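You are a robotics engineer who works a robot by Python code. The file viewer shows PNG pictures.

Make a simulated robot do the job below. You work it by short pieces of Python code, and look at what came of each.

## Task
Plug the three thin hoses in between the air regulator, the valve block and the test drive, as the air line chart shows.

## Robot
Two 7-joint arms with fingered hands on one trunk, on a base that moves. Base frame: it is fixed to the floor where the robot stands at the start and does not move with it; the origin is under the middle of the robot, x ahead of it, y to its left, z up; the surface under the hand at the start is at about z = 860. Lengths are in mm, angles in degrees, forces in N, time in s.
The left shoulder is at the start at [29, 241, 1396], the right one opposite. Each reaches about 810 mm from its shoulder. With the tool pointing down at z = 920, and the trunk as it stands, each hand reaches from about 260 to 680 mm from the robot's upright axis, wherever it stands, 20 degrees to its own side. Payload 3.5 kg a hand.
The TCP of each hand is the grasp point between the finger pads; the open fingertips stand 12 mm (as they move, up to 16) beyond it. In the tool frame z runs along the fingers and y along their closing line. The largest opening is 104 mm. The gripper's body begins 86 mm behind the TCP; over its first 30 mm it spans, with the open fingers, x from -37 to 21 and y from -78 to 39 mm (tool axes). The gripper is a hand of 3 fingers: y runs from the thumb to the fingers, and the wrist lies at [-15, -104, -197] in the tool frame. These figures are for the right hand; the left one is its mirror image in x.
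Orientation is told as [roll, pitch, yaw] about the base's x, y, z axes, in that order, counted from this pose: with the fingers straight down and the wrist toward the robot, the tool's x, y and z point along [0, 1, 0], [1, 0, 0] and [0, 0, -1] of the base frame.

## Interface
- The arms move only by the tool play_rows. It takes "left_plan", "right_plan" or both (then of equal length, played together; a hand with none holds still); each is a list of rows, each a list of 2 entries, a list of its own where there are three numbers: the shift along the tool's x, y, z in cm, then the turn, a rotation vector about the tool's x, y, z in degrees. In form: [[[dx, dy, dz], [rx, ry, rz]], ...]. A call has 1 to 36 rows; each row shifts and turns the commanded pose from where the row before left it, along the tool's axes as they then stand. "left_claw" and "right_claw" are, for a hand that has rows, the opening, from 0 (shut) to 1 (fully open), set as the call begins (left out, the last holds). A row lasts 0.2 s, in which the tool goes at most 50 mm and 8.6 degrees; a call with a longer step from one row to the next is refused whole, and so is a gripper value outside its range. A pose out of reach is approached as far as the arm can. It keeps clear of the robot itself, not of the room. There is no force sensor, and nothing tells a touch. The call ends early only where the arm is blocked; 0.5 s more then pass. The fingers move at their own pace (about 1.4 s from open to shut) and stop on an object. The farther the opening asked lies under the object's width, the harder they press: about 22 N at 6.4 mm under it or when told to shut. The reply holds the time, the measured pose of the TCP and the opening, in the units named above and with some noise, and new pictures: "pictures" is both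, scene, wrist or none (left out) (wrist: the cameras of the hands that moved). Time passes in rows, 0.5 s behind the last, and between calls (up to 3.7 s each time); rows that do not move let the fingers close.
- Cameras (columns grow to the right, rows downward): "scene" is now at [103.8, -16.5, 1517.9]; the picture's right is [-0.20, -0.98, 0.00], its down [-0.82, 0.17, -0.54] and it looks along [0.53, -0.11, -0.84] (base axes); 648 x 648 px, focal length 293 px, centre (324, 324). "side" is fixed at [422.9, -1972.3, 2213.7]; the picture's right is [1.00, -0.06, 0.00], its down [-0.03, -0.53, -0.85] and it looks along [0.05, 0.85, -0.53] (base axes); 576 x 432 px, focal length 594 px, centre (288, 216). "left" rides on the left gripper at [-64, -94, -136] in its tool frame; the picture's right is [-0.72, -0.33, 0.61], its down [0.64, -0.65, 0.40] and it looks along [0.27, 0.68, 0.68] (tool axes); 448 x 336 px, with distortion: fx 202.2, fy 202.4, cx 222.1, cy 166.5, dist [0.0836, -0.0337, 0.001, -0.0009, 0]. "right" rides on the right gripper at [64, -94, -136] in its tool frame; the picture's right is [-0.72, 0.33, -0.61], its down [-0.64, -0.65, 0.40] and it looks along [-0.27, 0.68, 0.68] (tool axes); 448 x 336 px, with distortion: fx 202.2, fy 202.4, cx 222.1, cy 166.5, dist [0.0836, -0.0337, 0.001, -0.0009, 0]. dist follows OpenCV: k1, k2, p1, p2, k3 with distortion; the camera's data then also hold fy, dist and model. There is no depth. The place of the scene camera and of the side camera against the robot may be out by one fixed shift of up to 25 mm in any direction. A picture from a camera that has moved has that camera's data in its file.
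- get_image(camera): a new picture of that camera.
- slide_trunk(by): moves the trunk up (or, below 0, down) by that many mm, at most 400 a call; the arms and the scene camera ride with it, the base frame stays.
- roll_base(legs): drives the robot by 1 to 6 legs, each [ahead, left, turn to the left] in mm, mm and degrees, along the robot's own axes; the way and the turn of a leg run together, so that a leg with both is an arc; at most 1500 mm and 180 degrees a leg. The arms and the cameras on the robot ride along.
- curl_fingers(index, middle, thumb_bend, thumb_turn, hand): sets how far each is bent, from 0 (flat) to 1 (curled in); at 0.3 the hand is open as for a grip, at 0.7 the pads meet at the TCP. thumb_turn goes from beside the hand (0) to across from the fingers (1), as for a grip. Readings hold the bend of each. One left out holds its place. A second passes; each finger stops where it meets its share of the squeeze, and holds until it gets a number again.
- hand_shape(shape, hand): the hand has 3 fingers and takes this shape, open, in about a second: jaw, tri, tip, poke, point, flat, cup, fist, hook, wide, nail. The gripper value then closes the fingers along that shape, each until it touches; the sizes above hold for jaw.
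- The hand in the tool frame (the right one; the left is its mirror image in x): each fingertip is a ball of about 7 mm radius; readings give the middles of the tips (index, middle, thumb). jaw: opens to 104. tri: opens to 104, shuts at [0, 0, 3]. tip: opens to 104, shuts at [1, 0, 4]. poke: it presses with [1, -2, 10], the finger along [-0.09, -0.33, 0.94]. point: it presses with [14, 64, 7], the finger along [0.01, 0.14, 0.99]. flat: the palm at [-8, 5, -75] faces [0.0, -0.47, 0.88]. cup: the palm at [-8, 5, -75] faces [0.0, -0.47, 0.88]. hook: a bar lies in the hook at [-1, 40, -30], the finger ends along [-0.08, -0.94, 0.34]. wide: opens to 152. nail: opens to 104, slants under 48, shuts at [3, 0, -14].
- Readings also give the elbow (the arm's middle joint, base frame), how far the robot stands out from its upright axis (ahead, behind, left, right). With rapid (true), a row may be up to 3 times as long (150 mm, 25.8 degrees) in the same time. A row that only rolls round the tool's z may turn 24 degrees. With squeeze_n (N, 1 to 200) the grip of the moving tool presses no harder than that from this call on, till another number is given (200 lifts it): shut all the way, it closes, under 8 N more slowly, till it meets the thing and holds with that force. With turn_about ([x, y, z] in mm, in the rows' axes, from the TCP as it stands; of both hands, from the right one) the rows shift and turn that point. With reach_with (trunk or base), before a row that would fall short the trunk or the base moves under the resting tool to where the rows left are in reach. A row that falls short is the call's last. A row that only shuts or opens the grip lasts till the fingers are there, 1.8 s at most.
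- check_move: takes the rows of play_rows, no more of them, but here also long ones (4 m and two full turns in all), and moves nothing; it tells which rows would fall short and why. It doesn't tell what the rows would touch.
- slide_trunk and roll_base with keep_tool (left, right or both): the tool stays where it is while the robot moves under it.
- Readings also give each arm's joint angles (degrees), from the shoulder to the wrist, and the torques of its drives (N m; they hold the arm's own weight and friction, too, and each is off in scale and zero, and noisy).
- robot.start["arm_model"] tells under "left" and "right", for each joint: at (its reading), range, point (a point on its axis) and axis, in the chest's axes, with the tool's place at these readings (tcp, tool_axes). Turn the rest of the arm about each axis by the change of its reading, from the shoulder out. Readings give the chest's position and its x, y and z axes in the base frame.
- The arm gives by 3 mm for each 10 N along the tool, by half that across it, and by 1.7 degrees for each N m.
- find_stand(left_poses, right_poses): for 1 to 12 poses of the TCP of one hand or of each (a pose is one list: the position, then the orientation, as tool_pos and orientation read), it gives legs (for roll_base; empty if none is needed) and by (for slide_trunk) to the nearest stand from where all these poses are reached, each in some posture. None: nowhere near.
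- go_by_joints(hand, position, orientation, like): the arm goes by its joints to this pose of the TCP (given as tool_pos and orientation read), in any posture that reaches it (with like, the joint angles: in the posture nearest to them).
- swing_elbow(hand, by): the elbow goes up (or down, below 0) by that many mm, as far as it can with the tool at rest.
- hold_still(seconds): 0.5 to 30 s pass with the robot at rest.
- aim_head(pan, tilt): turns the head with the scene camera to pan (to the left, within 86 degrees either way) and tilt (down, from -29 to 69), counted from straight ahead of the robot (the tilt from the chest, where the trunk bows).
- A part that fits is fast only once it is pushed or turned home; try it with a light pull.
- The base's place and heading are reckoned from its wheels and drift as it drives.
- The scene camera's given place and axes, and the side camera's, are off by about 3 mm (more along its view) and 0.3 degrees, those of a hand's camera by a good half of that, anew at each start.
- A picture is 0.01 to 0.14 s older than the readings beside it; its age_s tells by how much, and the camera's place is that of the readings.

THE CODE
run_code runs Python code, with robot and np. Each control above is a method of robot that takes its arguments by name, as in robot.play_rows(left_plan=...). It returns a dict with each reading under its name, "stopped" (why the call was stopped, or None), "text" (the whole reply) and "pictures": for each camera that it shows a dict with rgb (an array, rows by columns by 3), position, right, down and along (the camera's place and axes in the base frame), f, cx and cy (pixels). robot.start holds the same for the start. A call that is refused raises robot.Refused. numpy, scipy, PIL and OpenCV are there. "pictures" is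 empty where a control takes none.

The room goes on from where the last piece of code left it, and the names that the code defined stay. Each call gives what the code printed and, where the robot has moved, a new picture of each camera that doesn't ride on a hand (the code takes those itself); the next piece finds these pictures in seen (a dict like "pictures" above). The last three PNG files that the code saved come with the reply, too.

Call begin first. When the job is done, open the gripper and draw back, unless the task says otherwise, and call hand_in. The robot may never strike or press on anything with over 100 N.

Request:
begin()

```text
The code runs in /workdir/runs/start0.
clock: 0.0
left_tool_pos: [477.7, 284.6, 1193.0]
left_orientation: [0.0, 0.1, 0.1]
left_gripper_width: 103.7
left_shape: jaw
left_bend: [0.3, 0.3, 0.3, 0.97]
left_fingertips: [[-6.2, 58.4, 3.5], [10.2, 58.7, 4.3], [0.0, -58.8, 1.4]]
left_joint angles: [34.1, 26.1, -6.2, 117.9, 26.7, -108.1, 17.9]
left_joint torques: [9.68, 3.07, 2.13, 3.36, -0.04, 0.62, 0.02]
left_elbow: [201.4, 371.3, 1181.2]
right_tool_pos: [457.1, -123.4, 1179.4]
right_orientation: [0.1, -0.1, 0.0]
right_gripper_width: 103.5
right_shape: jaw
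right_bend: [0.3, 0.3, 0.3, 0.97]
right_fingertips: [[6.2, 58.1, 2.9], [-11.5, 59.1, 4.3], [-0.4, -58.2, 1.6]]
right_joint angles: [35.9, 6.5, -25.9, 120.1, 5.2, -114.8, 28.4]
right_joint torques: [9.97, -0.99, 1.55, 3.21, -0.22, 0.51, 0.07]
right_elbow: [220.2, -260.9, 1161.0]
trunk travel left (down, up): [-490.0, 264.0]
robot x, y, heading: [-0.2, -0.6, -0.1]
stands out: [554.0, 240.0, 438.0, 326.0]
chest position: [9.6, -1.0, 1396.0]
chest axes: [[0.9997, 0.0, -0.0255], [0.0, 1.0, 0.0], [0.0255, 0.0, 0.9997]]
head pan, tilt: [-11.5, 57.1]
at 0 s; pictures: scene, side
```

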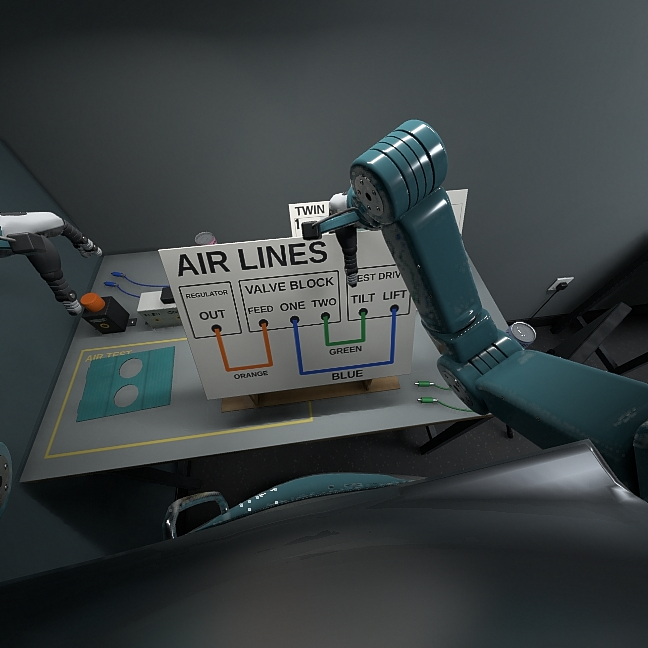

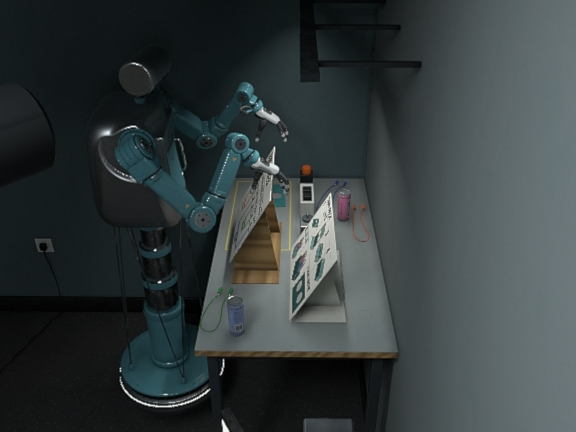

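```python
from PIL import Image
import cv2, os, json, time
print(os.getcwd())
def save(p, name, scale=2, crop=None):
    im = Image.fromarray(p['rgb'] if isinstance(p, dict) else p)
    if crop: im = im.crop(crop)
    im = im.resize((int(im.width*scale), int(im.height*scale)), Image.LANCZOS)
    im.save(name)
print(robot.start.keys())
print(json.dumps(robot.start['arm_model'], default=str))
P = robot.start['pictures']
save(P['side'], 'side.png', 4, (170,120,420,380))
l = robot.get_image(camera='left'); r = robot.get_image(camera='right')
print(l.keys(), l['pictures']['left'].keys())
print({k:v for k,v in l['pictures']['left'].items() if k!='rgb'})
save(l['pictures']['left'],'l.png',2.5); save(r['pictures']['right'],'r.png',2.5)
```

```text
/workdir/runs/start0
dict_keys(['stopped', 'text', 'clock', 'left_tool_pos', 'left_orientation', 'left_gripper_width', 'left_shape', 'left_bend', 'left_fingertips', 'left_joint angles', 'left_joint torques', 'left_elbow', 'right_tool_pos', 'right_orientation', 'right_gripper_width', 'right_shape', 'right_bend', 'right_fingertips', 'right_joint angles', 'right_joint torques', 'right_elbow', 'trunk travel left (down, up)', 'robot x, y, heading', 'stands out', 'chest position', 'chest axes', 'head pan, tilt', 'pictures', 'arm_model'])
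{"left": {"at": [34.05, 26.07, -6.2, 117.94, 26.72, -108.09, 17.87], "range": [[-66.0, 170.0], [-23.0, 147.0], [-147.0, 147.0], [2.0, 144.0], [-164.0, 164.0], [-115.0, 115.0], [-172.0, 172.0]], "point": [[19.8, 173.5, 0.0], [19.8, 240.5, 0.0], [65.3, 280.3, -67.3], [196.0, 370.3, -209.6], [266.1, 354.1, -149.7], [363.7, 298.9, 2.8], [397.9, 298.9, -40.2]], "axis": [[0.0, -1.0, 0.0], [0.8285, 0.0, 0.5601], [-0.5031, -0.4395, 0.7442], [0.1552, -0.893, -0.4224], [-0.5154, 0.2916, -0.8058], [-0.2403, -0.9518, -0.1908], [-0.6219, 0.0, 0.7831]], "slides": [false, false, false, false, false, false, false], "tcp": [473.1, 283.8, -191.7], "tool_axes": [[0.0, 1.0, 0.0], [0.9997, 0.0, 0.0253], [0.0253, 0.0, -0.9997]]}, "right": {"at": [35.88, 6.49, -25.9, 120.15, 5.16, -114.83, 28.45], "range": [[-66.0, 170.0], [-23.0, 147.0], [-147.0, 147.0], [2.0, 144.0], [-164.0, 164.0], [-115.0, 115.0], [-172.0, 172.0]], "point": [[19.8, -173.5, 0.0], [19.8, -240.5, 0.0], [72.5, -250.8, -72.8], [217.3, -262.2, -228.8], [275.0, -220.2, -168.2], [343.6, -138.4, -11.9], [377.9, -138.4, -54.9]], "axis": [[0.0, -1.0, 0.0], [-0.8101, 0.0, -0.5863], [0.5825, -0.1131, -0.8049], [0.2942, -0.8938, 0.3385], [0.3627, 0.4321, 0.8257], [0.3726, -0.8793, 0.2965], [0.6229, 0.0001, -0.7823]], "slides": [false, false, false, false, false, false, false], "tcp": [453.3, -123.3, -206.2], "tool_axes": [[0.0001, 1.0, 0.0002], [0.9996, -0.0001, 0.0267], [0.0267, 0.0002, -0.9996]]}}
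dict_keys(['stopped', 'text', 'taken', 'pictures']) dict_keys(['position', 'right', 'down', 'along', 'f', 'cx', 'cy', 'fy', 'dist', 'model', 'age_s', 'rgb'])
{'position': array([ 384.2,  219.7, 1327.8]), 'right': array([-0.3259, -0.7201, -0.6126]), 'down': array([-0.6531,  0.64  , -0.4049]), 'along': array([ 0.6836,  0.2682, -0.6788]), 'f': 202.2, 'cx': 222.1, 'cy': 166.5, 'fy': 202.4, 'dist': array([ 0.0836, -0.0337,  0.001 , -0.0009,  0.    ]), 'model': 'radial', 'age_s': 0.024}
at 0 s; pictures: side.png, l.png, r.png
```

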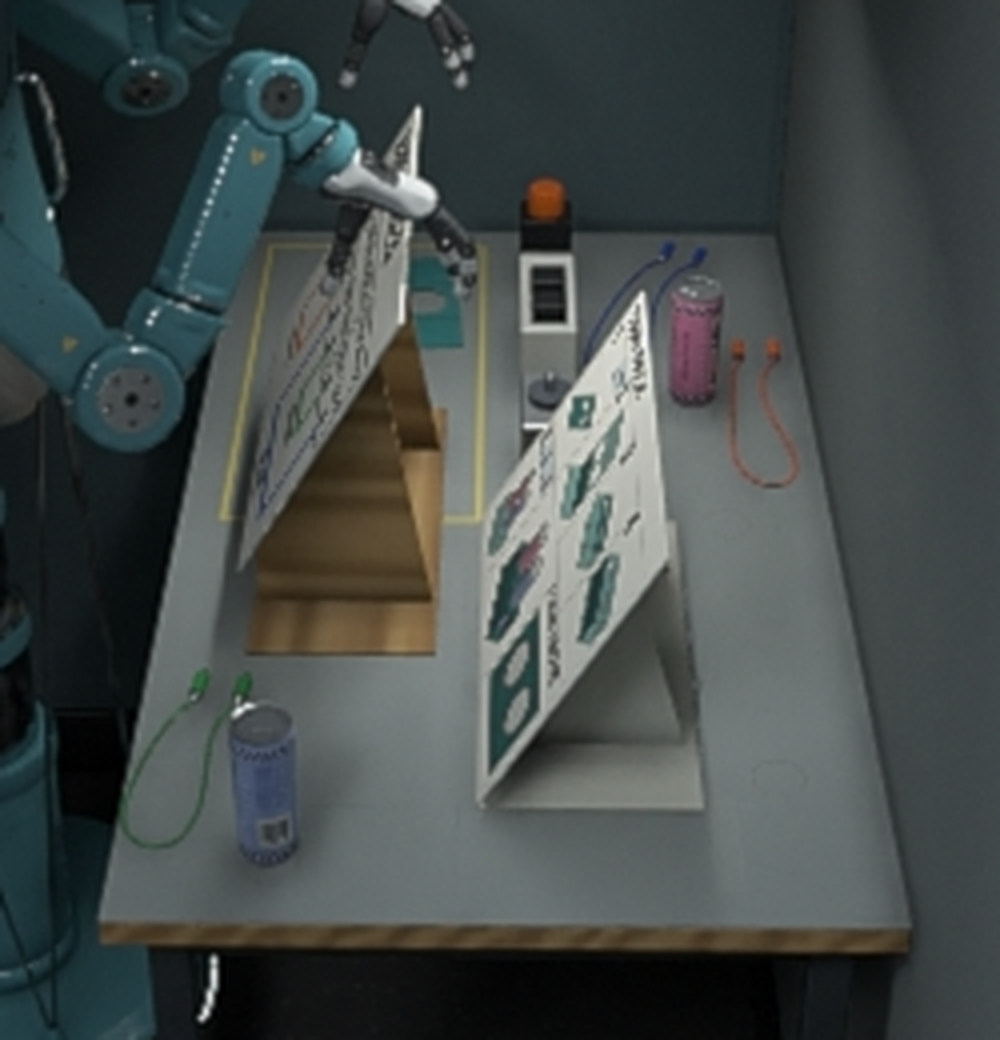

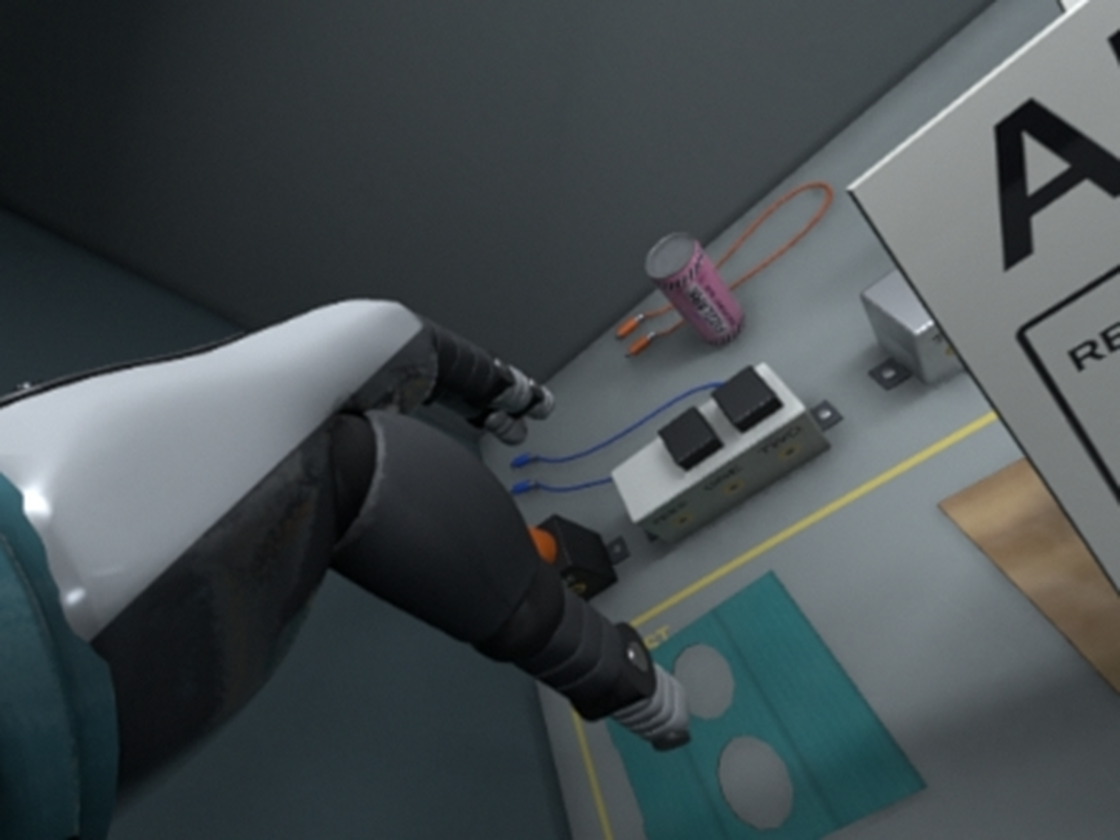

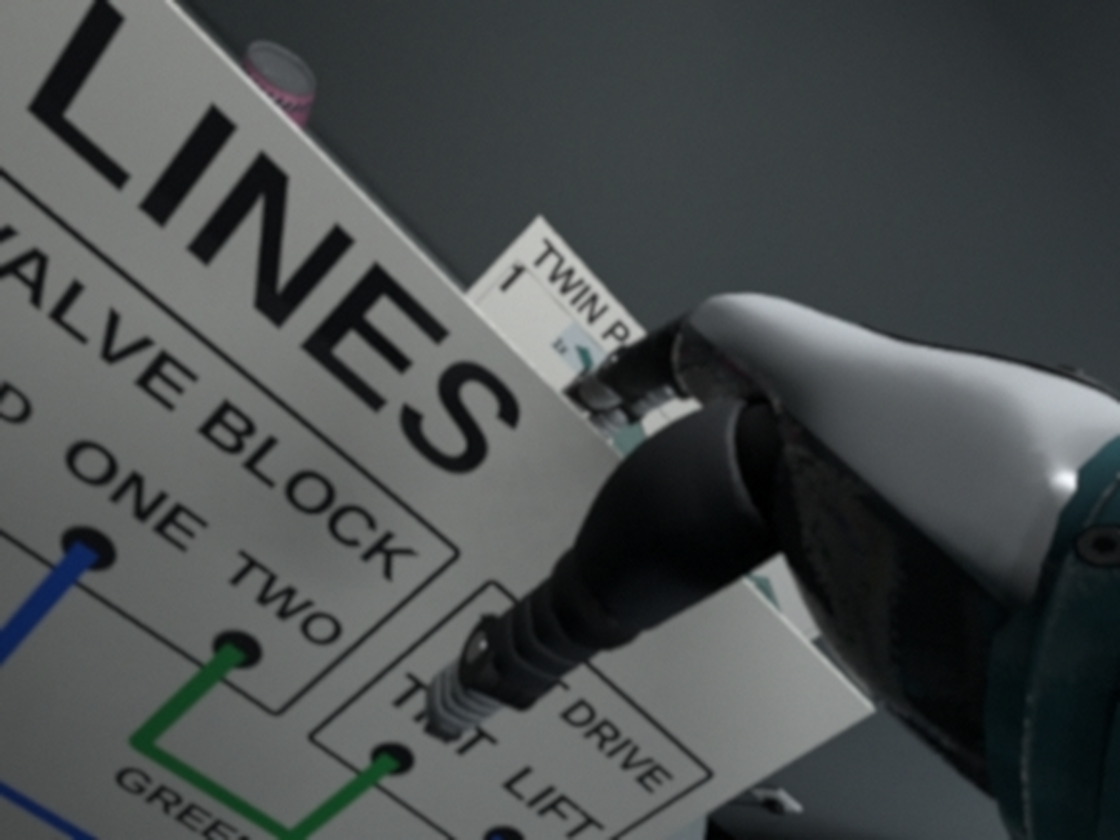

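```python
from scipy.spatial.transform import Rotation as Rot
np.set_printoptions(precision=1, suppress=True, linewidth=160)
def camR(p):
    M=np.array([p['right'],p['down'],p['along']],float)
    u,s,vt=np.linalg.svd(M); return u@vt
def Kd(p):
    K=np.array([[p['f'],0,p['cx']],[0,p.get('fy',p['f']),p['cy']],[0,0,1.]])
    d=np.array(p.get('dist',np.zeros(5)),float) if p.get('dist') is not None else np.zeros(5)
    return K,d
def ray(p,u,v):
    K,d=Kd(p)
    xy=cv2.undistortPoints(np.array([[[u,v]]],float),K,d)[0,0]
    r=camR(p).T@np.array([xy[0],xy[1],1.]); return np.array(p['position'],float), r/np.linalg.norm(r)
def hit(p,u,v,val=860,ax=2):
    o,r=ray(p,u,v); return o+r*(val-o[ax])/r[ax]
def proj(p,X):
    K,d=Kd(p); X=np.atleast_2d(np.array(X,float))
    c=(X-np.array(p['position']))@camR(p).T
    uv,_=cv2.projectPoints(c,np.zeros(3),np.zeros(3),K,d); return uv[:,0].squeeze()
def tri(obs):
    A=np.zeros((3,3));b=np.zeros(3);rs=[]
    for p,u,v in obs:
        o,r=ray(p,u,v);M=np.eye(3)-np.outer(r,r);A+=M;b+=M@o;rs.append((o,M))
    X=np.linalg.solve(A,b); return X,[round(float(np.linalg.norm(M@(X-o))),1) for o,M in rs]
S=P['scene'];SD=P['side'];L0=l['pictures']['left'];R0_=r['pictures']['right']
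def sd(u,v): return (SD,170+u/4,120+v/4)
def h25(p,u,v): return (p,u/2.5,v/2.5)
print('chart TL',tri([(S,158,250),sd(418,105),h25(L0,848,190)]))
print('chart TR',tri([sd(405,322),h25(R0_,875,708)]))
print('chart BL',(hit(S,207,399,900)),'BR',tri([(S,410,373),sd(238,568)]))
print('table corners', hit(*sd(100,925)),hit(*sd(910,928)),hit(*sd(775,235)),hit(*sd(262,232)),hit(S,20,482),hit(S,105,253))
print('stand base',hit(*sd(248,655)),hit(*sd(437,655)),hit(*sd(447,410)),hit(S,221,411),hit(S,400,388),hit(*h25(L0,940,503)))
print('green',hit(S,421,383),hit(S,424,400),hit(*sd(200,683)),hit(*sd(243,686)),hit(*sd(155,845)))
print('blue',hit(S,115,274),hit(S,109,284),hit(*h25(L0,522,461)),hit(*h25(L0,522,487)))
print('orange',hit(*h25(L0,627,327)),hit(*h25(L0,638,346)),hit(*h25(L0,825,185)),hit(*sd(738,350)),hit(*sd(774,350)))
print('cans',hit(*h25(L0,720,325)),hit(*sd(693,392)),hit(*sd(268,845)))
print('valve',hit(*h25(L0,668,545)),hit(*h25(L0,830,446)), 'drive', hit(*h25(L0,928,385)))
print('sign2',hit(*sd(480,806)),hit(*sd(703,808)),tri([sd(642,292),(S,289,204),h25(R0_,540,216)]))
save(S,'s.png',4,(60,220,300,420))
```

```text
chart TL (array([ 489.4,  163.6, 1206.3]), [5.2, 0.6, 5.5])
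chart TR (array([ 463.9, -264.3, 1209.7]), [1.1, 1.1])
chart BL [356.4 189.6 900. ] BR (array([ 309.9, -242.7,  945.4]), [0.2, 0.2])
table corners [ 206.3 -595.   860. ] [ 843.7 -634.1  860. ] [925.8 509.7 860. ] [312.3 551.7 860. ] [274.4 564.2 860. ] [920.9 526.5 860. ]
stand base [ 314.8 -260.4  860. ] [ 486.6 -270.   860. ] [515.3 143.1 860. ] [338.3 171.8 860. ] [ 309.8 -240.   860. ] [515.7 158.8 860. ]
green [ 311.7 -292.9  860. ] [ 271.6 -284.3  860. ] [ 272.8 -298.1  860. ] [ 311.4 -304.5  860. ] [ 244.5 -506.   860. ]
blue [820.4 479.3 860. ] [782.4 489.5 860. ] [833.3 477.7 860. ] [797.3 492.  860. ]
orange [891.1 255.9 860. ] [850.7 259.8 860. ] [845.2  -3.5 860. ] [841.3 247.8 860. ] [881.  245.5 860. ]
cans [788.5 173.9 860. ] [780.1 164.1 860. ] [ 337.2 -511.2  860. ]
valve [612.4 357.7 860. ] [599.1 183.8 860. ] drive [594.2  97.6 860. ]
sign2 [ 513.8 -474.   860. ] [ 700.1 -486.9  860. ] (array([ 690.9,  -56.8, 1115.9]), [3.5, 3.8, 6.6])
at 0 s; pictures: s.png
```

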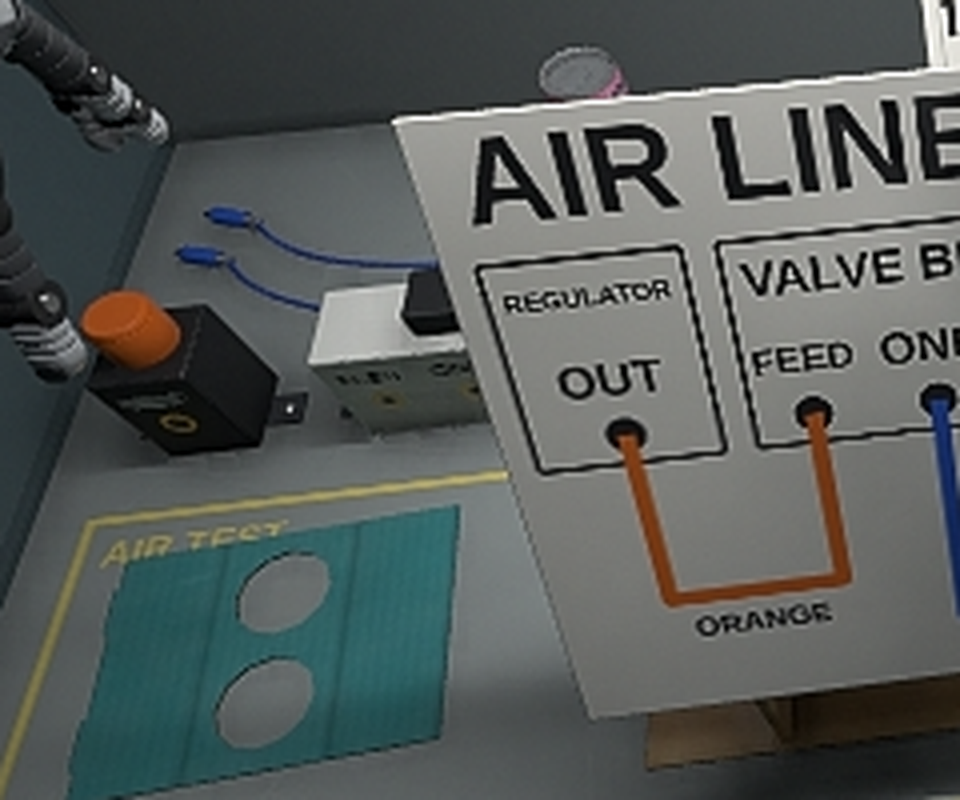

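```python
a=robot.aim_head(pan=55,tilt=45); A=a['pictures']['scene']; save(A,'a.png',1.5)
b=robot.aim_head(pan=-60,tilt=45); B=b['pictures']['scene']; save(B,'b.png',1.5)
c=robot.aim_head(pan=0,tilt=0); C=c['pictures']['scene']; save(C,'c.png',1.2)
print(c['text'])
```

```text
clock: 5.8
left_tool_pos: [477.5, 284.5, 1193.1]
left_orientation: [0.0, 0.1, 0.1]
left_gripper_width: 103.7
left_shape: jaw
left_bend: [0.3, 0.3, 0.3, 0.97]
left_fingertips: [[-6.2, 58.4, 3.5], [10.2, 58.7, 4.3], [0.0, -58.8, 1.4]]
left_joint angles: [34.1, 26.1, -6.2, 117.9, 26.7, -108.1, 17.9]
left_joint torques: [9.79, 3.15, 2.15, 3.3, -0.06, 0.63, 0.0]
left_elbow: [201.4, 371.3, 1181.2]
right_tool_pos: [457.0, -123.4, 1179.5]
right_orientation: [0.1, -0.1, 0.0]
right_gripper_width: 103.5
right_shape: jaw
right_bend: [0.3, 0.3, 0.3, 0.97]
right_fingertips: [[6.2, 58.1, 2.9], [-11.5, 59.1, 4.3], [-0.4, -58.2, 1.6]]
right_joint angles: [35.9, 6.5, -25.9, 120.1, 5.2, -114.8, 28.4]
right_joint torques: [10.3, -1.25, 1.81, 3.46, -0.25, 0.55, 0.08]
right_elbow: [220.2, -260.9, 1161.0]
trunk travel left (down, up): [-490.0, 264.0]
robot x, y, heading: [-0.2, -0.6, -0.1]
stands out: [553.0, 240.0, 438.0, 326.0]
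chest position: [9.4, -1.0, 1396.0]
chest axes: [[0.9997, 0.0, -0.0254], [0.0, 1.0, 0.0], [0.0254, 0.0, 0.9997]]
head pan, tilt: [0.0, -0.1]
at 6 s; pictures: scene, side, a.png, b.png, c.png
```

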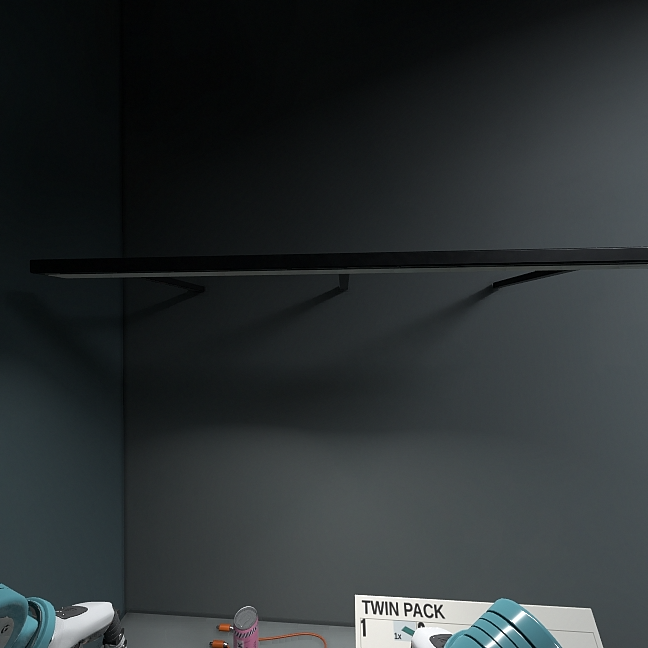

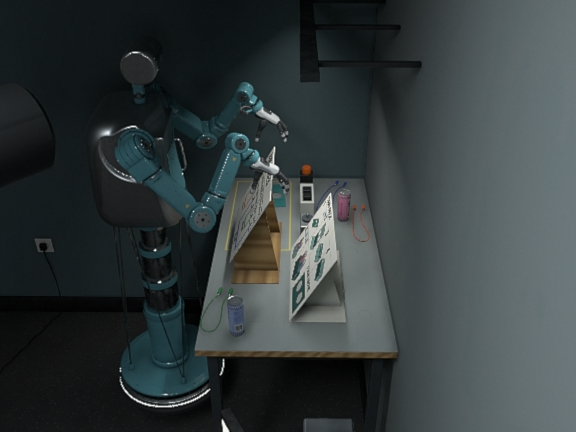

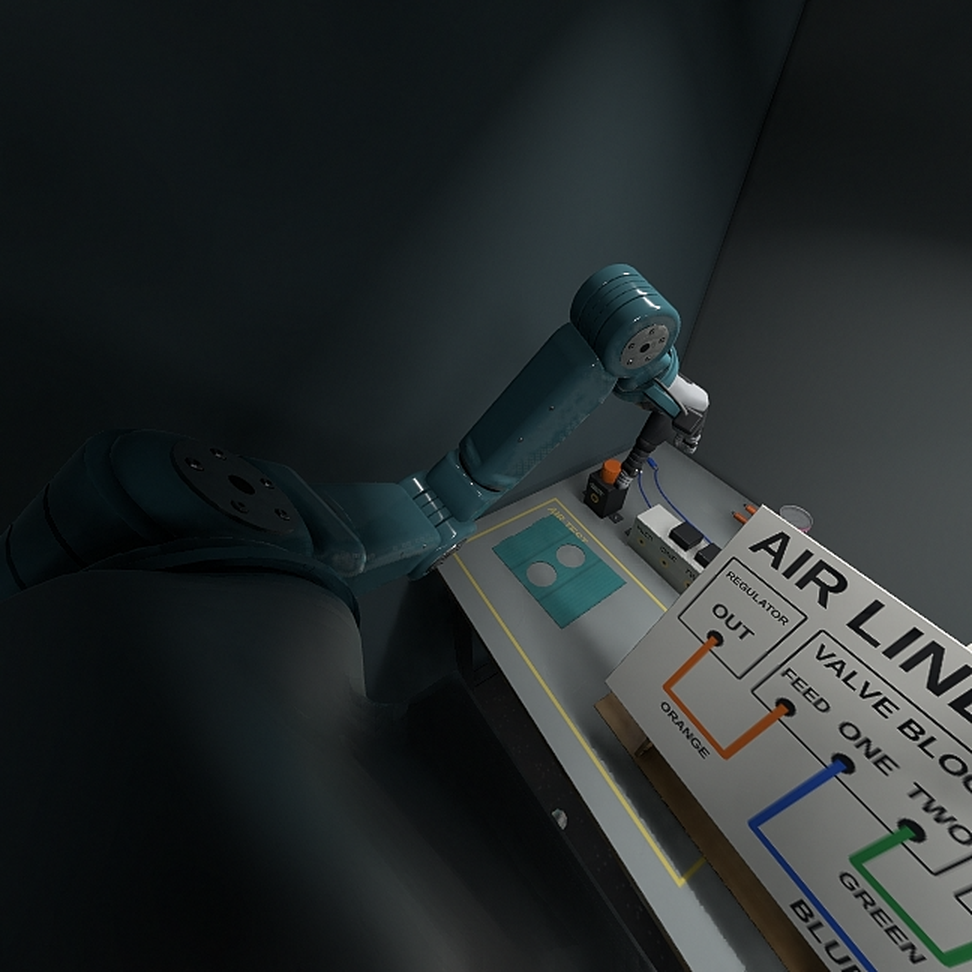

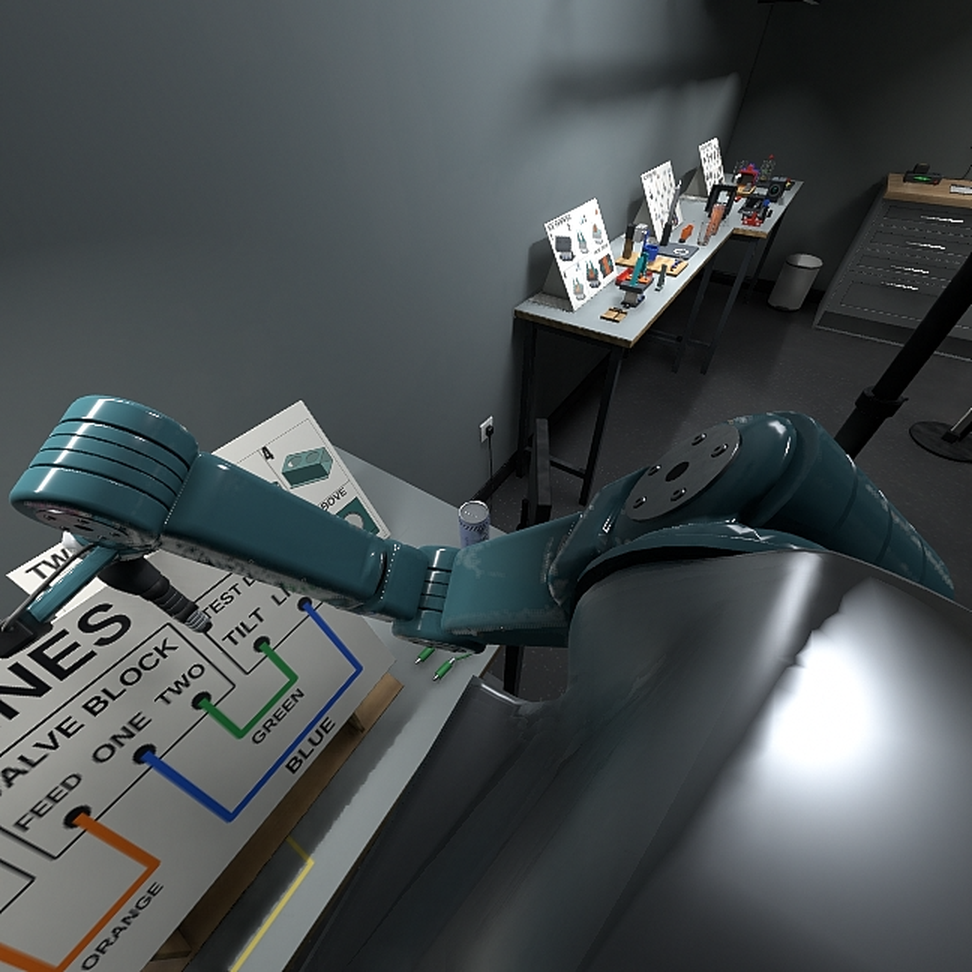

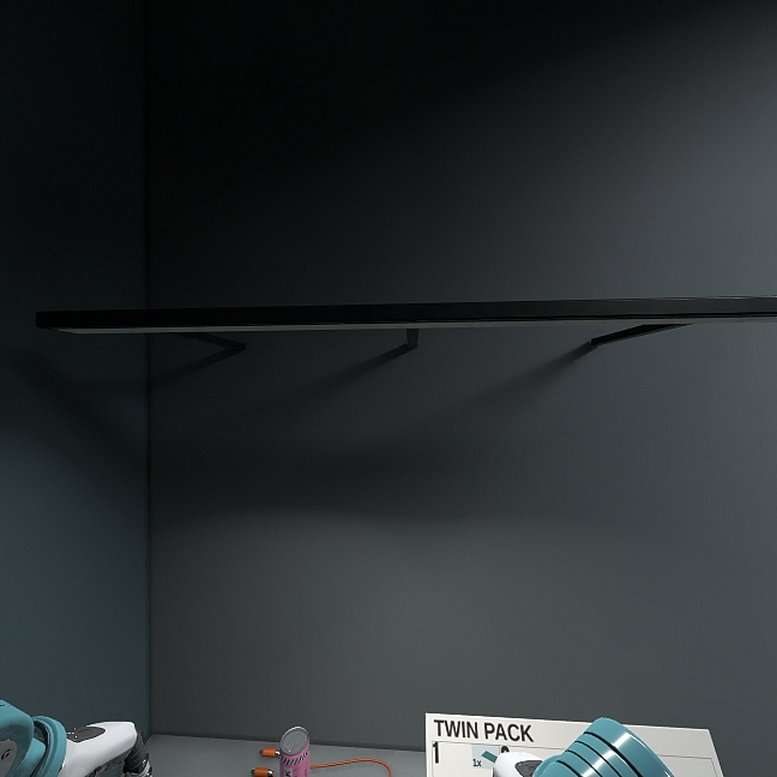

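```python
R00=np.array([[0,1,0],[1,0,0],[0,0,-1.]]).T
def ori2R(o): return Rot.from_euler('xyz',o,degrees=True).as_matrix()@R00
def R2ori(R): return Rot.from_matrix(R@R00.T).as_euler('xyz',degrees=True)
ST=c
def upd(x):
    global ST
    if 'left_tool_pos' in x: ST=x
    if x.get('stopped'): print('STOPPED:',x['stopped'])
    return x
def pose(h): return np.array(ST[h+'_tool_pos'],float), ori2R(ST[h+'_orientation'])
def show(h=None):
    for k in ([h] if h else ['left','right']):
        print(k,ST[k+'_tool_pos'],ST[k+'_orientation'],'w',ST[k+'_gripper_width'],'q',ST[k+'_joint angles'],'elb',ST[k+'_elbow'])
    print(' base',ST['robot x, y, heading'],'chest',ST['chest position'],ST['chest axes'][0],'out',ST['stands out'],'t',ST['clock'])
AM=robot.start['arm_model']
def fk(h,q,chest=None):
    m=AM[h]; T=np.eye(4); pts=[];axs=[]
    for i in range(7):
        a=np.array(m['axis'][i],float);a/=np.linalg.norm(a);p=np.array(m['point'][i],float)
        pts.append(T[:3,:3]@p+T[:3,3]);axs.append(T[:3,:3]@a)
        Ri=Rot.from_rotvec(a*np.radians(q[i]-m['at'][i])).as_matrix()
        Ti=np.eye(4);Ti[:3,:3]=Ri;Ti[:3,3]=p-Ri@p;T=T@Ti
    tcp=T[:3,:3]@np.array(m['tcp'])+T[:3,3];Rt=T[:3,:3]@np.array(m['tool_axes']).T
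    if chest is None: chest=(np.array(ST['chest position']),np.array(ST['chest axes']).T)
    cp,cR=chest
    return cp+cR@tcp,cR@Rt,cp+np.array(pts)@cR.T,np.array(axs)@cR.T
for h in ['left','right']:
    t,R,pts,axs=fk(h,ST[h+'_joint angles']);print(t,R2ori(R));print(pts)
SD1=seen['side']
print('lamp',tri([(C,31,273),(SD1,301,80)]))
for u,v in [(31,261),(31,273),(324,255),(324,268),(640,247),(640,262)]: print(hit(C,u,v,550,0))
print('lamp side',[hit(SD1,301,81,z) for z in (1650,1700,1750)],[hit(SD1,320,81,z) for z in (1650,1700,1750)])
print('bracket wall',hit(C,344,290,890,0),hit(C,205,290,915,0),hit(C,492,287,865,0))
print('left wall/table', hit(A,650/1.5,440/1.5),hit(A,480/1.5,517/1.5))
```

```text
[ 477.7  283.2 1192.6] [ 0.  -0.   0.1]
[[  29.2  172.5 1395.5]
 [  29.2  239.5 1395.5]
 [  73.   279.3 1327.1]
 [ 200.2  369.4 1181.7]
 [ 271.8  353.3 1239.8]
 [ 373.2  298.1 1389.8]
 [ 406.3  298.1 1345.9]]
[ 457.5 -124.3 1178.3] [-0.  -0.1  0.1]
[[  29.2 -174.5 1395.5]
 [  29.2 -241.5 1395.5]
 [  80.1 -251.8 1321.4]
 [ 220.9 -263.3 1161.8]
 [ 280.2 -221.3 1220.9]
 [ 352.8 -139.4 1375.3]
 [ 386.  -139.4 1331.5]]
lamp (array([ 530.5,  281.9, 1566. ]), [142.6, 142.6])
[ 550.   414.  1715.4]
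[ 550.   414.  1698.5]
[ 550.     0.3 1723.9]
[ 550.     0.3 1705.5]
[ 550.  -445.6 1735.1]
[ 550.  -445.6 1713.9]
lamp side [array([ 550.6, -353.7, 1650. ]), array([ 539.3, -497.3, 1700. ]), array([ 528. , -640.9, 1750. ])] [array([ 604.2, -356.7, 1650. ]), array([ 588.1, -500. , 1700. ]), array([ 572. , -643.3, 1750. ])]
bracket wall [ 890.   -51.1 1714.2] [ 915.   316.8 1717.2] [ 865.  -417.4 1718.8]
left wall/table [884.6 536.4 860. ] [405.5 569.5 860. ]
at 6 s; pictures: none, as the robot has not moved
```

```python
CMD={h:pose(h) for h in ['left','right']}
def mkrows(p,R,wps,mm=25,deg=6):
    rows=[]
    for (p1,R1) in wps:
        p1=np.array(p1,float)
        rv=Rot.from_matrix(R.T@R1).as_rotvec()
        n=max(1,int(np.ceil(max(np.linalg.norm(p1-p)/mm,np.degrees(np.linalg.norm(rv))/deg)-1e-9)))
        dp=(p1-p)/n
        for i in range(n):
            rows.append([list(map(float,R.T@dp/10)),list(map(float,np.degrees(rv/n)))])
            R=R@Rot.from_rotvec(rv/n).as_matrix(); p=p+dp
    return rows,p,R
def asR(o): 
    o=np.array(o,float); return o if o.shape==(3,3) else ori2R(o)
def sync(h): CMD[h]=pose(h)
def mv(h,*wps,mm=25,deg=6,claw=None,quiet=False,**kw):
    p,R=CMD[h]; W=[]
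    for w in wps:
        W.append((w[0],asR(w[1]) if w[1] is not None else (W[-1][1] if W else R)))
    rows,p,R=mkrows(p,R,W,mm,deg)
    x=None
    for i in range(0,len(rows),36):
        a={h+'_plan':rows[i:i+36]}
        if claw is not None: a[h+'_claw']=claw
        x=upd(robot.play_rows(**a,**kw))
        if x['stopped']: break
    pm,Rm=pose(h); e=pm-p; er=np.degrees(Rot.from_matrix(Rm@R.T).as_rotvec())
    if x['stopped'] or np.linalg.norm(e)>8:
        print('RESYNC',x['text'][:600]); sync(h)
    else: CMD[h]=(p,R)
    if not quiet: print('err',e,er); show(h)
    return x
def chk(h,*wps):
    p,R=CMD[h]; rows,_,_=mkrows(p,R,[(w[0],asR(w[1])) for w in wps],45,8)
    if len(rows)>36: rows,_,_=mkrows(p,R,[(w[0],asR(w[1])) for w in wps],150,30)
    x=robot.check_move(**{h+'_plan':rows}); print(x['text']); return x
def pic(c,name=None,scale=2.5,crop=None):
    p=robot.get_image(camera=c)['pictures'][c]
    if name: save(p,name,scale,crop)
    return p
x=chk('left',((520,300,1120),(0,0,-45)))
print(x.keys())
x=chk('left',((520,280,1050),(0,0,-70)))
```

```text
every row is in reach
left fingertips at the last pose, as now bent (base frame): [[557.0, 254.0, 1116.0], [570.0, 265.0, 1116.0], [479.0, 341.0, 1117.0]]
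dict_keys(['stopped', 'text', 'every row is in reach', 'left fingertips at the last pose, as now bent (base frame)', 'pictures'])
every row is in reach
left fingertips at the last pose, as now bent (base frame): [[534.0, 223.0, 1047.0], [551.0, 228.0, 1046.0], [500.0, 335.0, 1047.0]]
at 6 s; pictures: scene, side
```

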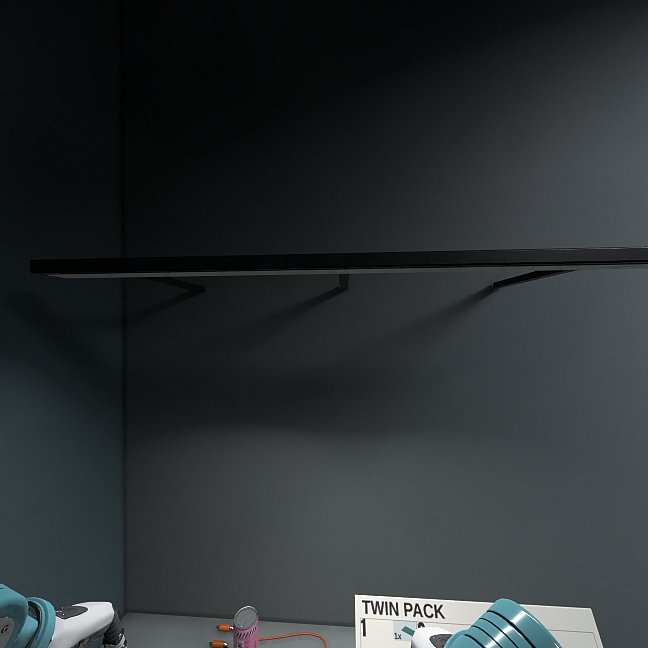

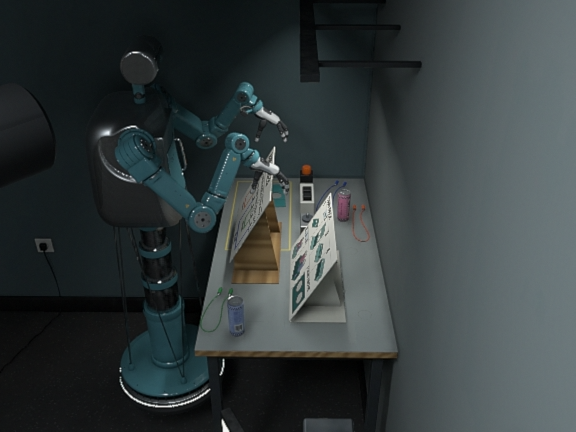

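```python
upd(robot.slide_trunk(by=100)); show(); sync('left'); sync('right')
chk('right',((370,-380,1260),(0,0,0)))
mv('right',((370,-380,1260),(0,0,0)))
upd(robot.aim_head(pan=0,tilt=57))
```

```text
left [477.3, 283.6, 1292.7] [0.0, 0.2, 0.1] w 103.7 q [34.6, 29.0, -9.1, 116.3, 29.3, -106.1, 20.7] elb [195.1, 379.8, 1291.7]
right [459.2, -122.7, 1277.1] [0.1, 0.0, 0.0] w 103.5 q [33.9, 2.3, -22.5, 118.5, 0.8, -114.4, 22.9] elb [210.3, -241.5, 1256.7]
 base [-0.1, -0.6, -0.1] chest [3.9, -0.1, 1493.9] [1.0, 0.0, -0.007] out [554.0, 240.0, 453.0, 304.0] t 7.6
every row is in reach
right fingertips at the last pose, as now bent (base frame): [[426.0, -375.0, 1259.0], [427.0, -392.0, 1258.0], [309.0, -381.0, 1260.0]]
err [-0.7 -1.8  0.3] [ 0.2 -0.1  0. ]
right [369.3, -381.8, 1260.3] [0.2, -0.1, 0.0] w 103.5 q [0.8, 44.0, 19.4, 131.9, 46.8, -95.9, 16.8] elb [49.7, -458.0, 1286.0]
 base [-0.2, -0.6, -0.1] chest [3.6, 0.2, 1495.5] [1.0, 0.0, -0.0065] out [554.0, 240.0, 452.0, 530.0] t 10.3
at 12 s; pictures: scene, side
```

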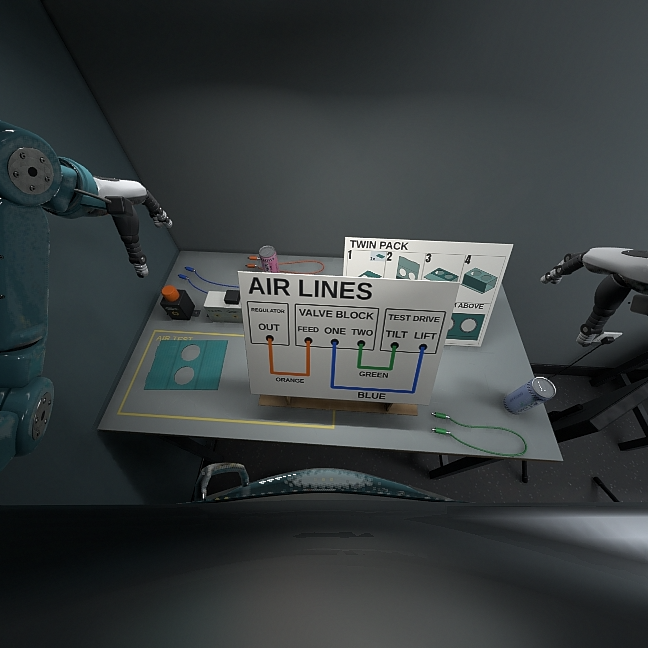

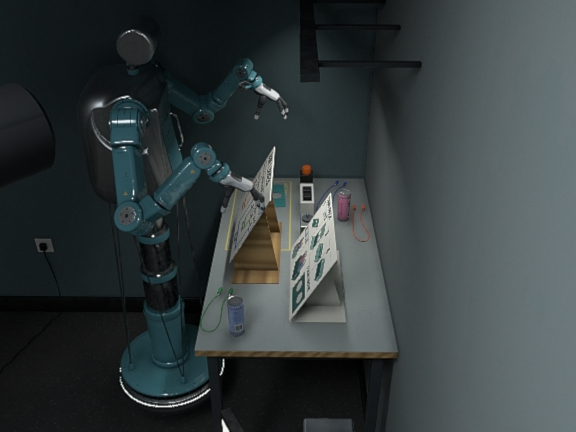

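```python
S1=seen['scene']; sync('left')
mv('left',((510,280,1180),(0,0,-25)))
L1=pic('left','l1.png')
mv('left',((520,270,1120),(0,0,-45)))
L2=pic('left','l2.png')
```

```text
err [ 0.4 -0.4 -1.9] [-0.1 -0.2  0. ]
left [510.4, 279.6, 1178.1] [0.0, -0.2, -25.0] w 103.7 q [27.1, 30.2, -11.3, 96.8, 42.4, -79.7, -9.4] elb [164.6, 387.1, 1272.5]
 base [-0.2, -0.6, -0.1] chest [3.6, 0.3, 1495.5] [1.0, 0.0, -0.0065] out [587.0, 240.0, 456.0, 530.0] t 13.7
err [2.3 1.1 0.5] [-0.1 -0.1  0.1]
left [522.3, 271.1, 1120.5] [0.0, -0.2, -44.9] w 103.7 q [30.7, 28.8, -15.7, 79.0, 55.5, -72.8, -37.6] elb [184.6, 378.6, 1280.6]
 base [-0.1, -0.6, -0.1] chest [3.4, 0.2, 1495.5] [1.0, 0.0, -0.0064] out [589.0, 240.0, 447.0, 531.0] t 14.9
at 15 s; pictures: scene, side, l1.png, l2.png
```

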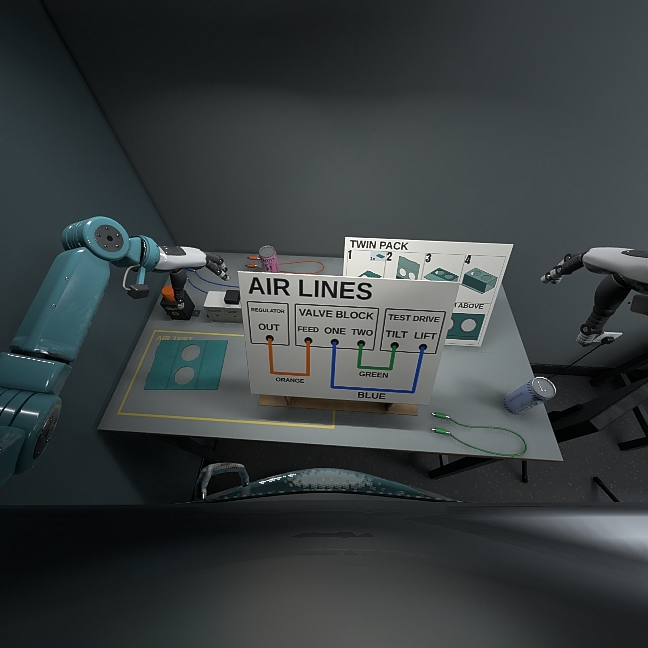

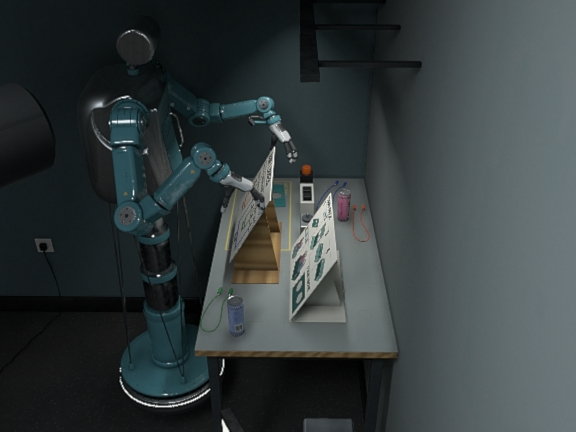

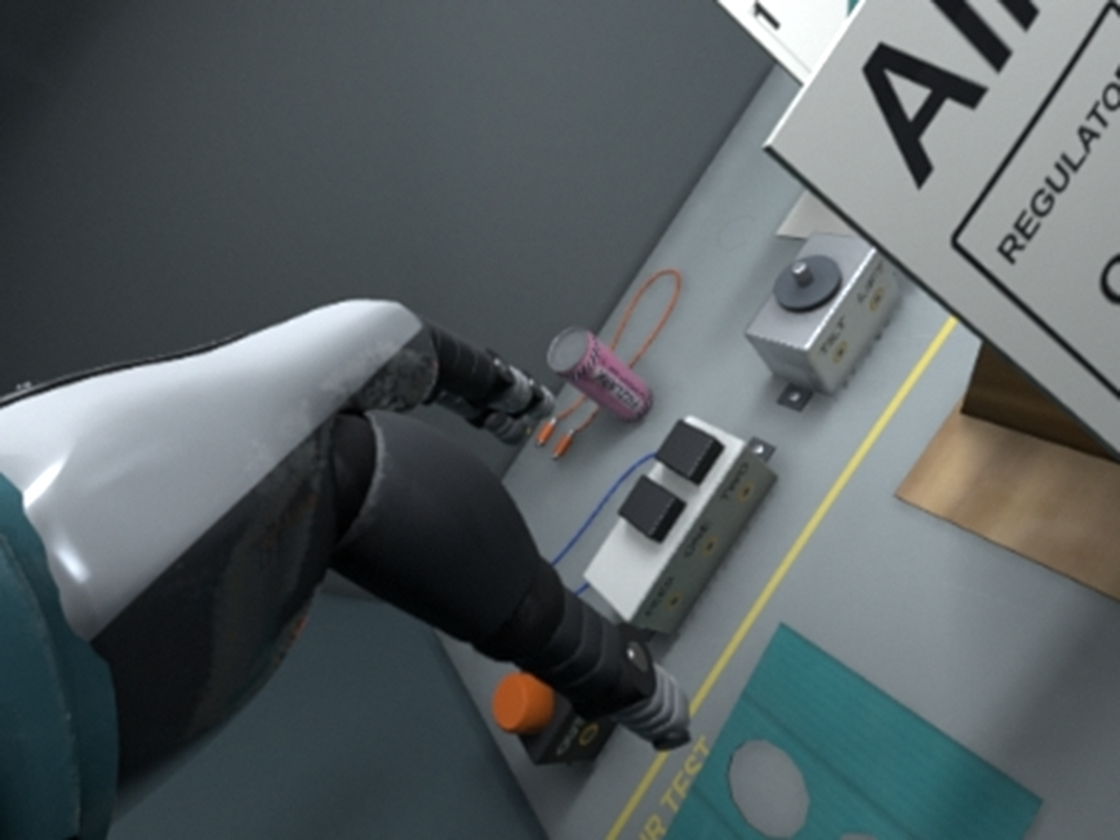

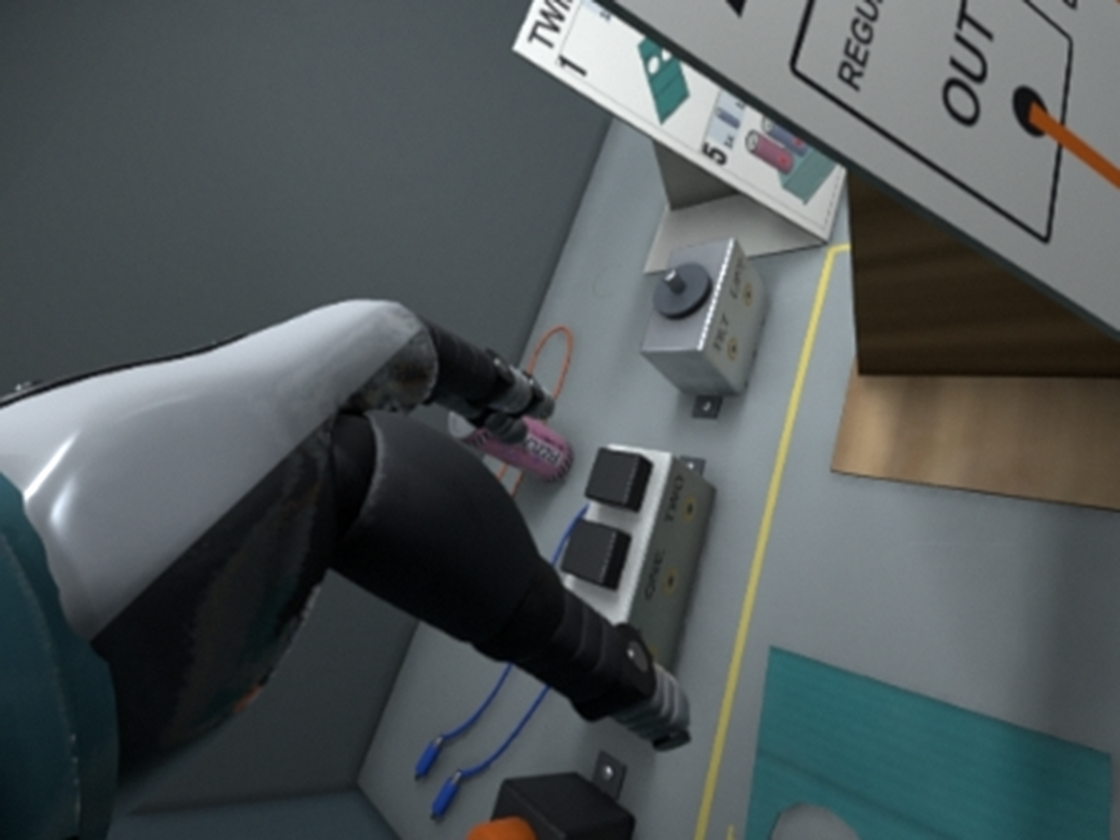

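```python
print('LIFT',tri([h25(L1,877,299),h25(L2,748,294)]))
print('TILT',tri([h25(L1,841,352),h25(L2,733,348)]))
print('TWO',tri([h25(L1,746,491),h25(L2,690,508),h25(L0,790,451)]))
print('ONE',tri([h25(L1,709,546),h25(L2,671,581),h25(L0,733,487)]))
print('FEED',tri([h25(L1,674,600),h25(L0,683,520),(S,60+389/4,220+400/4)]))
print('OUT',tri([h25(L1,589,735),(S,60+178/4,220+423/4)]))
print('stand corner',tri([h25(L1,895,494),h25(L2,832,470),h25(L0,940,503)]),'gusset foot',tri([h25(L1,962,411),h25(L2,857,373)]))
print('drive top FL',tri([h25(L1,808,372),h25(L2,704,353)]),'top BL',tri([h25(L1,747,333),h25(L2,642,348)]))
upd(robot.slide_trunk(by=-100)); sync('left'); sync('right'); show()
L3=pic('left','l1.png')
mv('right',((340,-380,1080),(0,0,0)))
Ra=pic('right','r1.png')
```

```text
LIFT (array([582.5,  23.7, 900.8]), [0.5, 0.5])
TILT (array([586.9,  74.1, 898.3]), [0.3, 0.3])
TWO (array([600.7, 211.8, 890.2]), [0.5, 1.2, 1.1])
ONE (array([605.4, 268.7, 888.5]), [0.4, 1.4, 1.0])
FEED (array([614.5, 327.8, 874.9]), [2.3, 1.9, 4.0])
OUT (array([629.7, 470.5, 862.7]), [1.3, 1.3])
stand corner (array([517.7, 157.5, 847.8]), [0.5, 1.6, 1.4]) gusset foot (array([504.3,  83.2, 860.9]), [0.0, 0.0])
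drive top FL (array([ 552.6,  138.6, 1000.8]), [0.6, 0.6]) top BL (array([638.1,  98.9, 951.3]), [0.6, 0.6])
left [520.4, 270.3, 1020.2] [0.1, -0.2, -44.9] w 103.7 q [31.5, 33.2, -20.7, 81.5, 59.3, -69.7, -34.2] elb [179.3, 395.7, 1186.9]
right [367.6, -381.8, 1163.0] [0.1, -0.1, 0.0] w 103.5 q [-3.4, 51.5, 19.7, 133.4, 50.6, -90.2, 22.7] elb [43.2, -482.9, 1213.8]
 base [-0.2, -0.6, -0.1] chest [8.3, -0.7, 1395.8] [0.9997, 0.0, -0.0252] out [588.0, 240.0, 468.0, 558.0] t 16.7
err [-0.  -1.4 -1.7] [ 0.1 -0.1  0. ]
right [340.0, -381.4, 1078.3] [0.1, -0.1, 0.0] w 103.5 q [-19.5, 41.8, 21.2, 133.1, 40.6, -77.6, 15.3] elb [-21.8, -452.5, 1181.5]
 base [-0.2, -0.6, -0.1] chest [8.5, -0.7, 1395.7] [0.9997, 0.0, -0.0254] out [588.0, 240.0, 468.0, 522.0] t 17.9
at 18 s; pictures: scene, side, l1.png, r1.png
```

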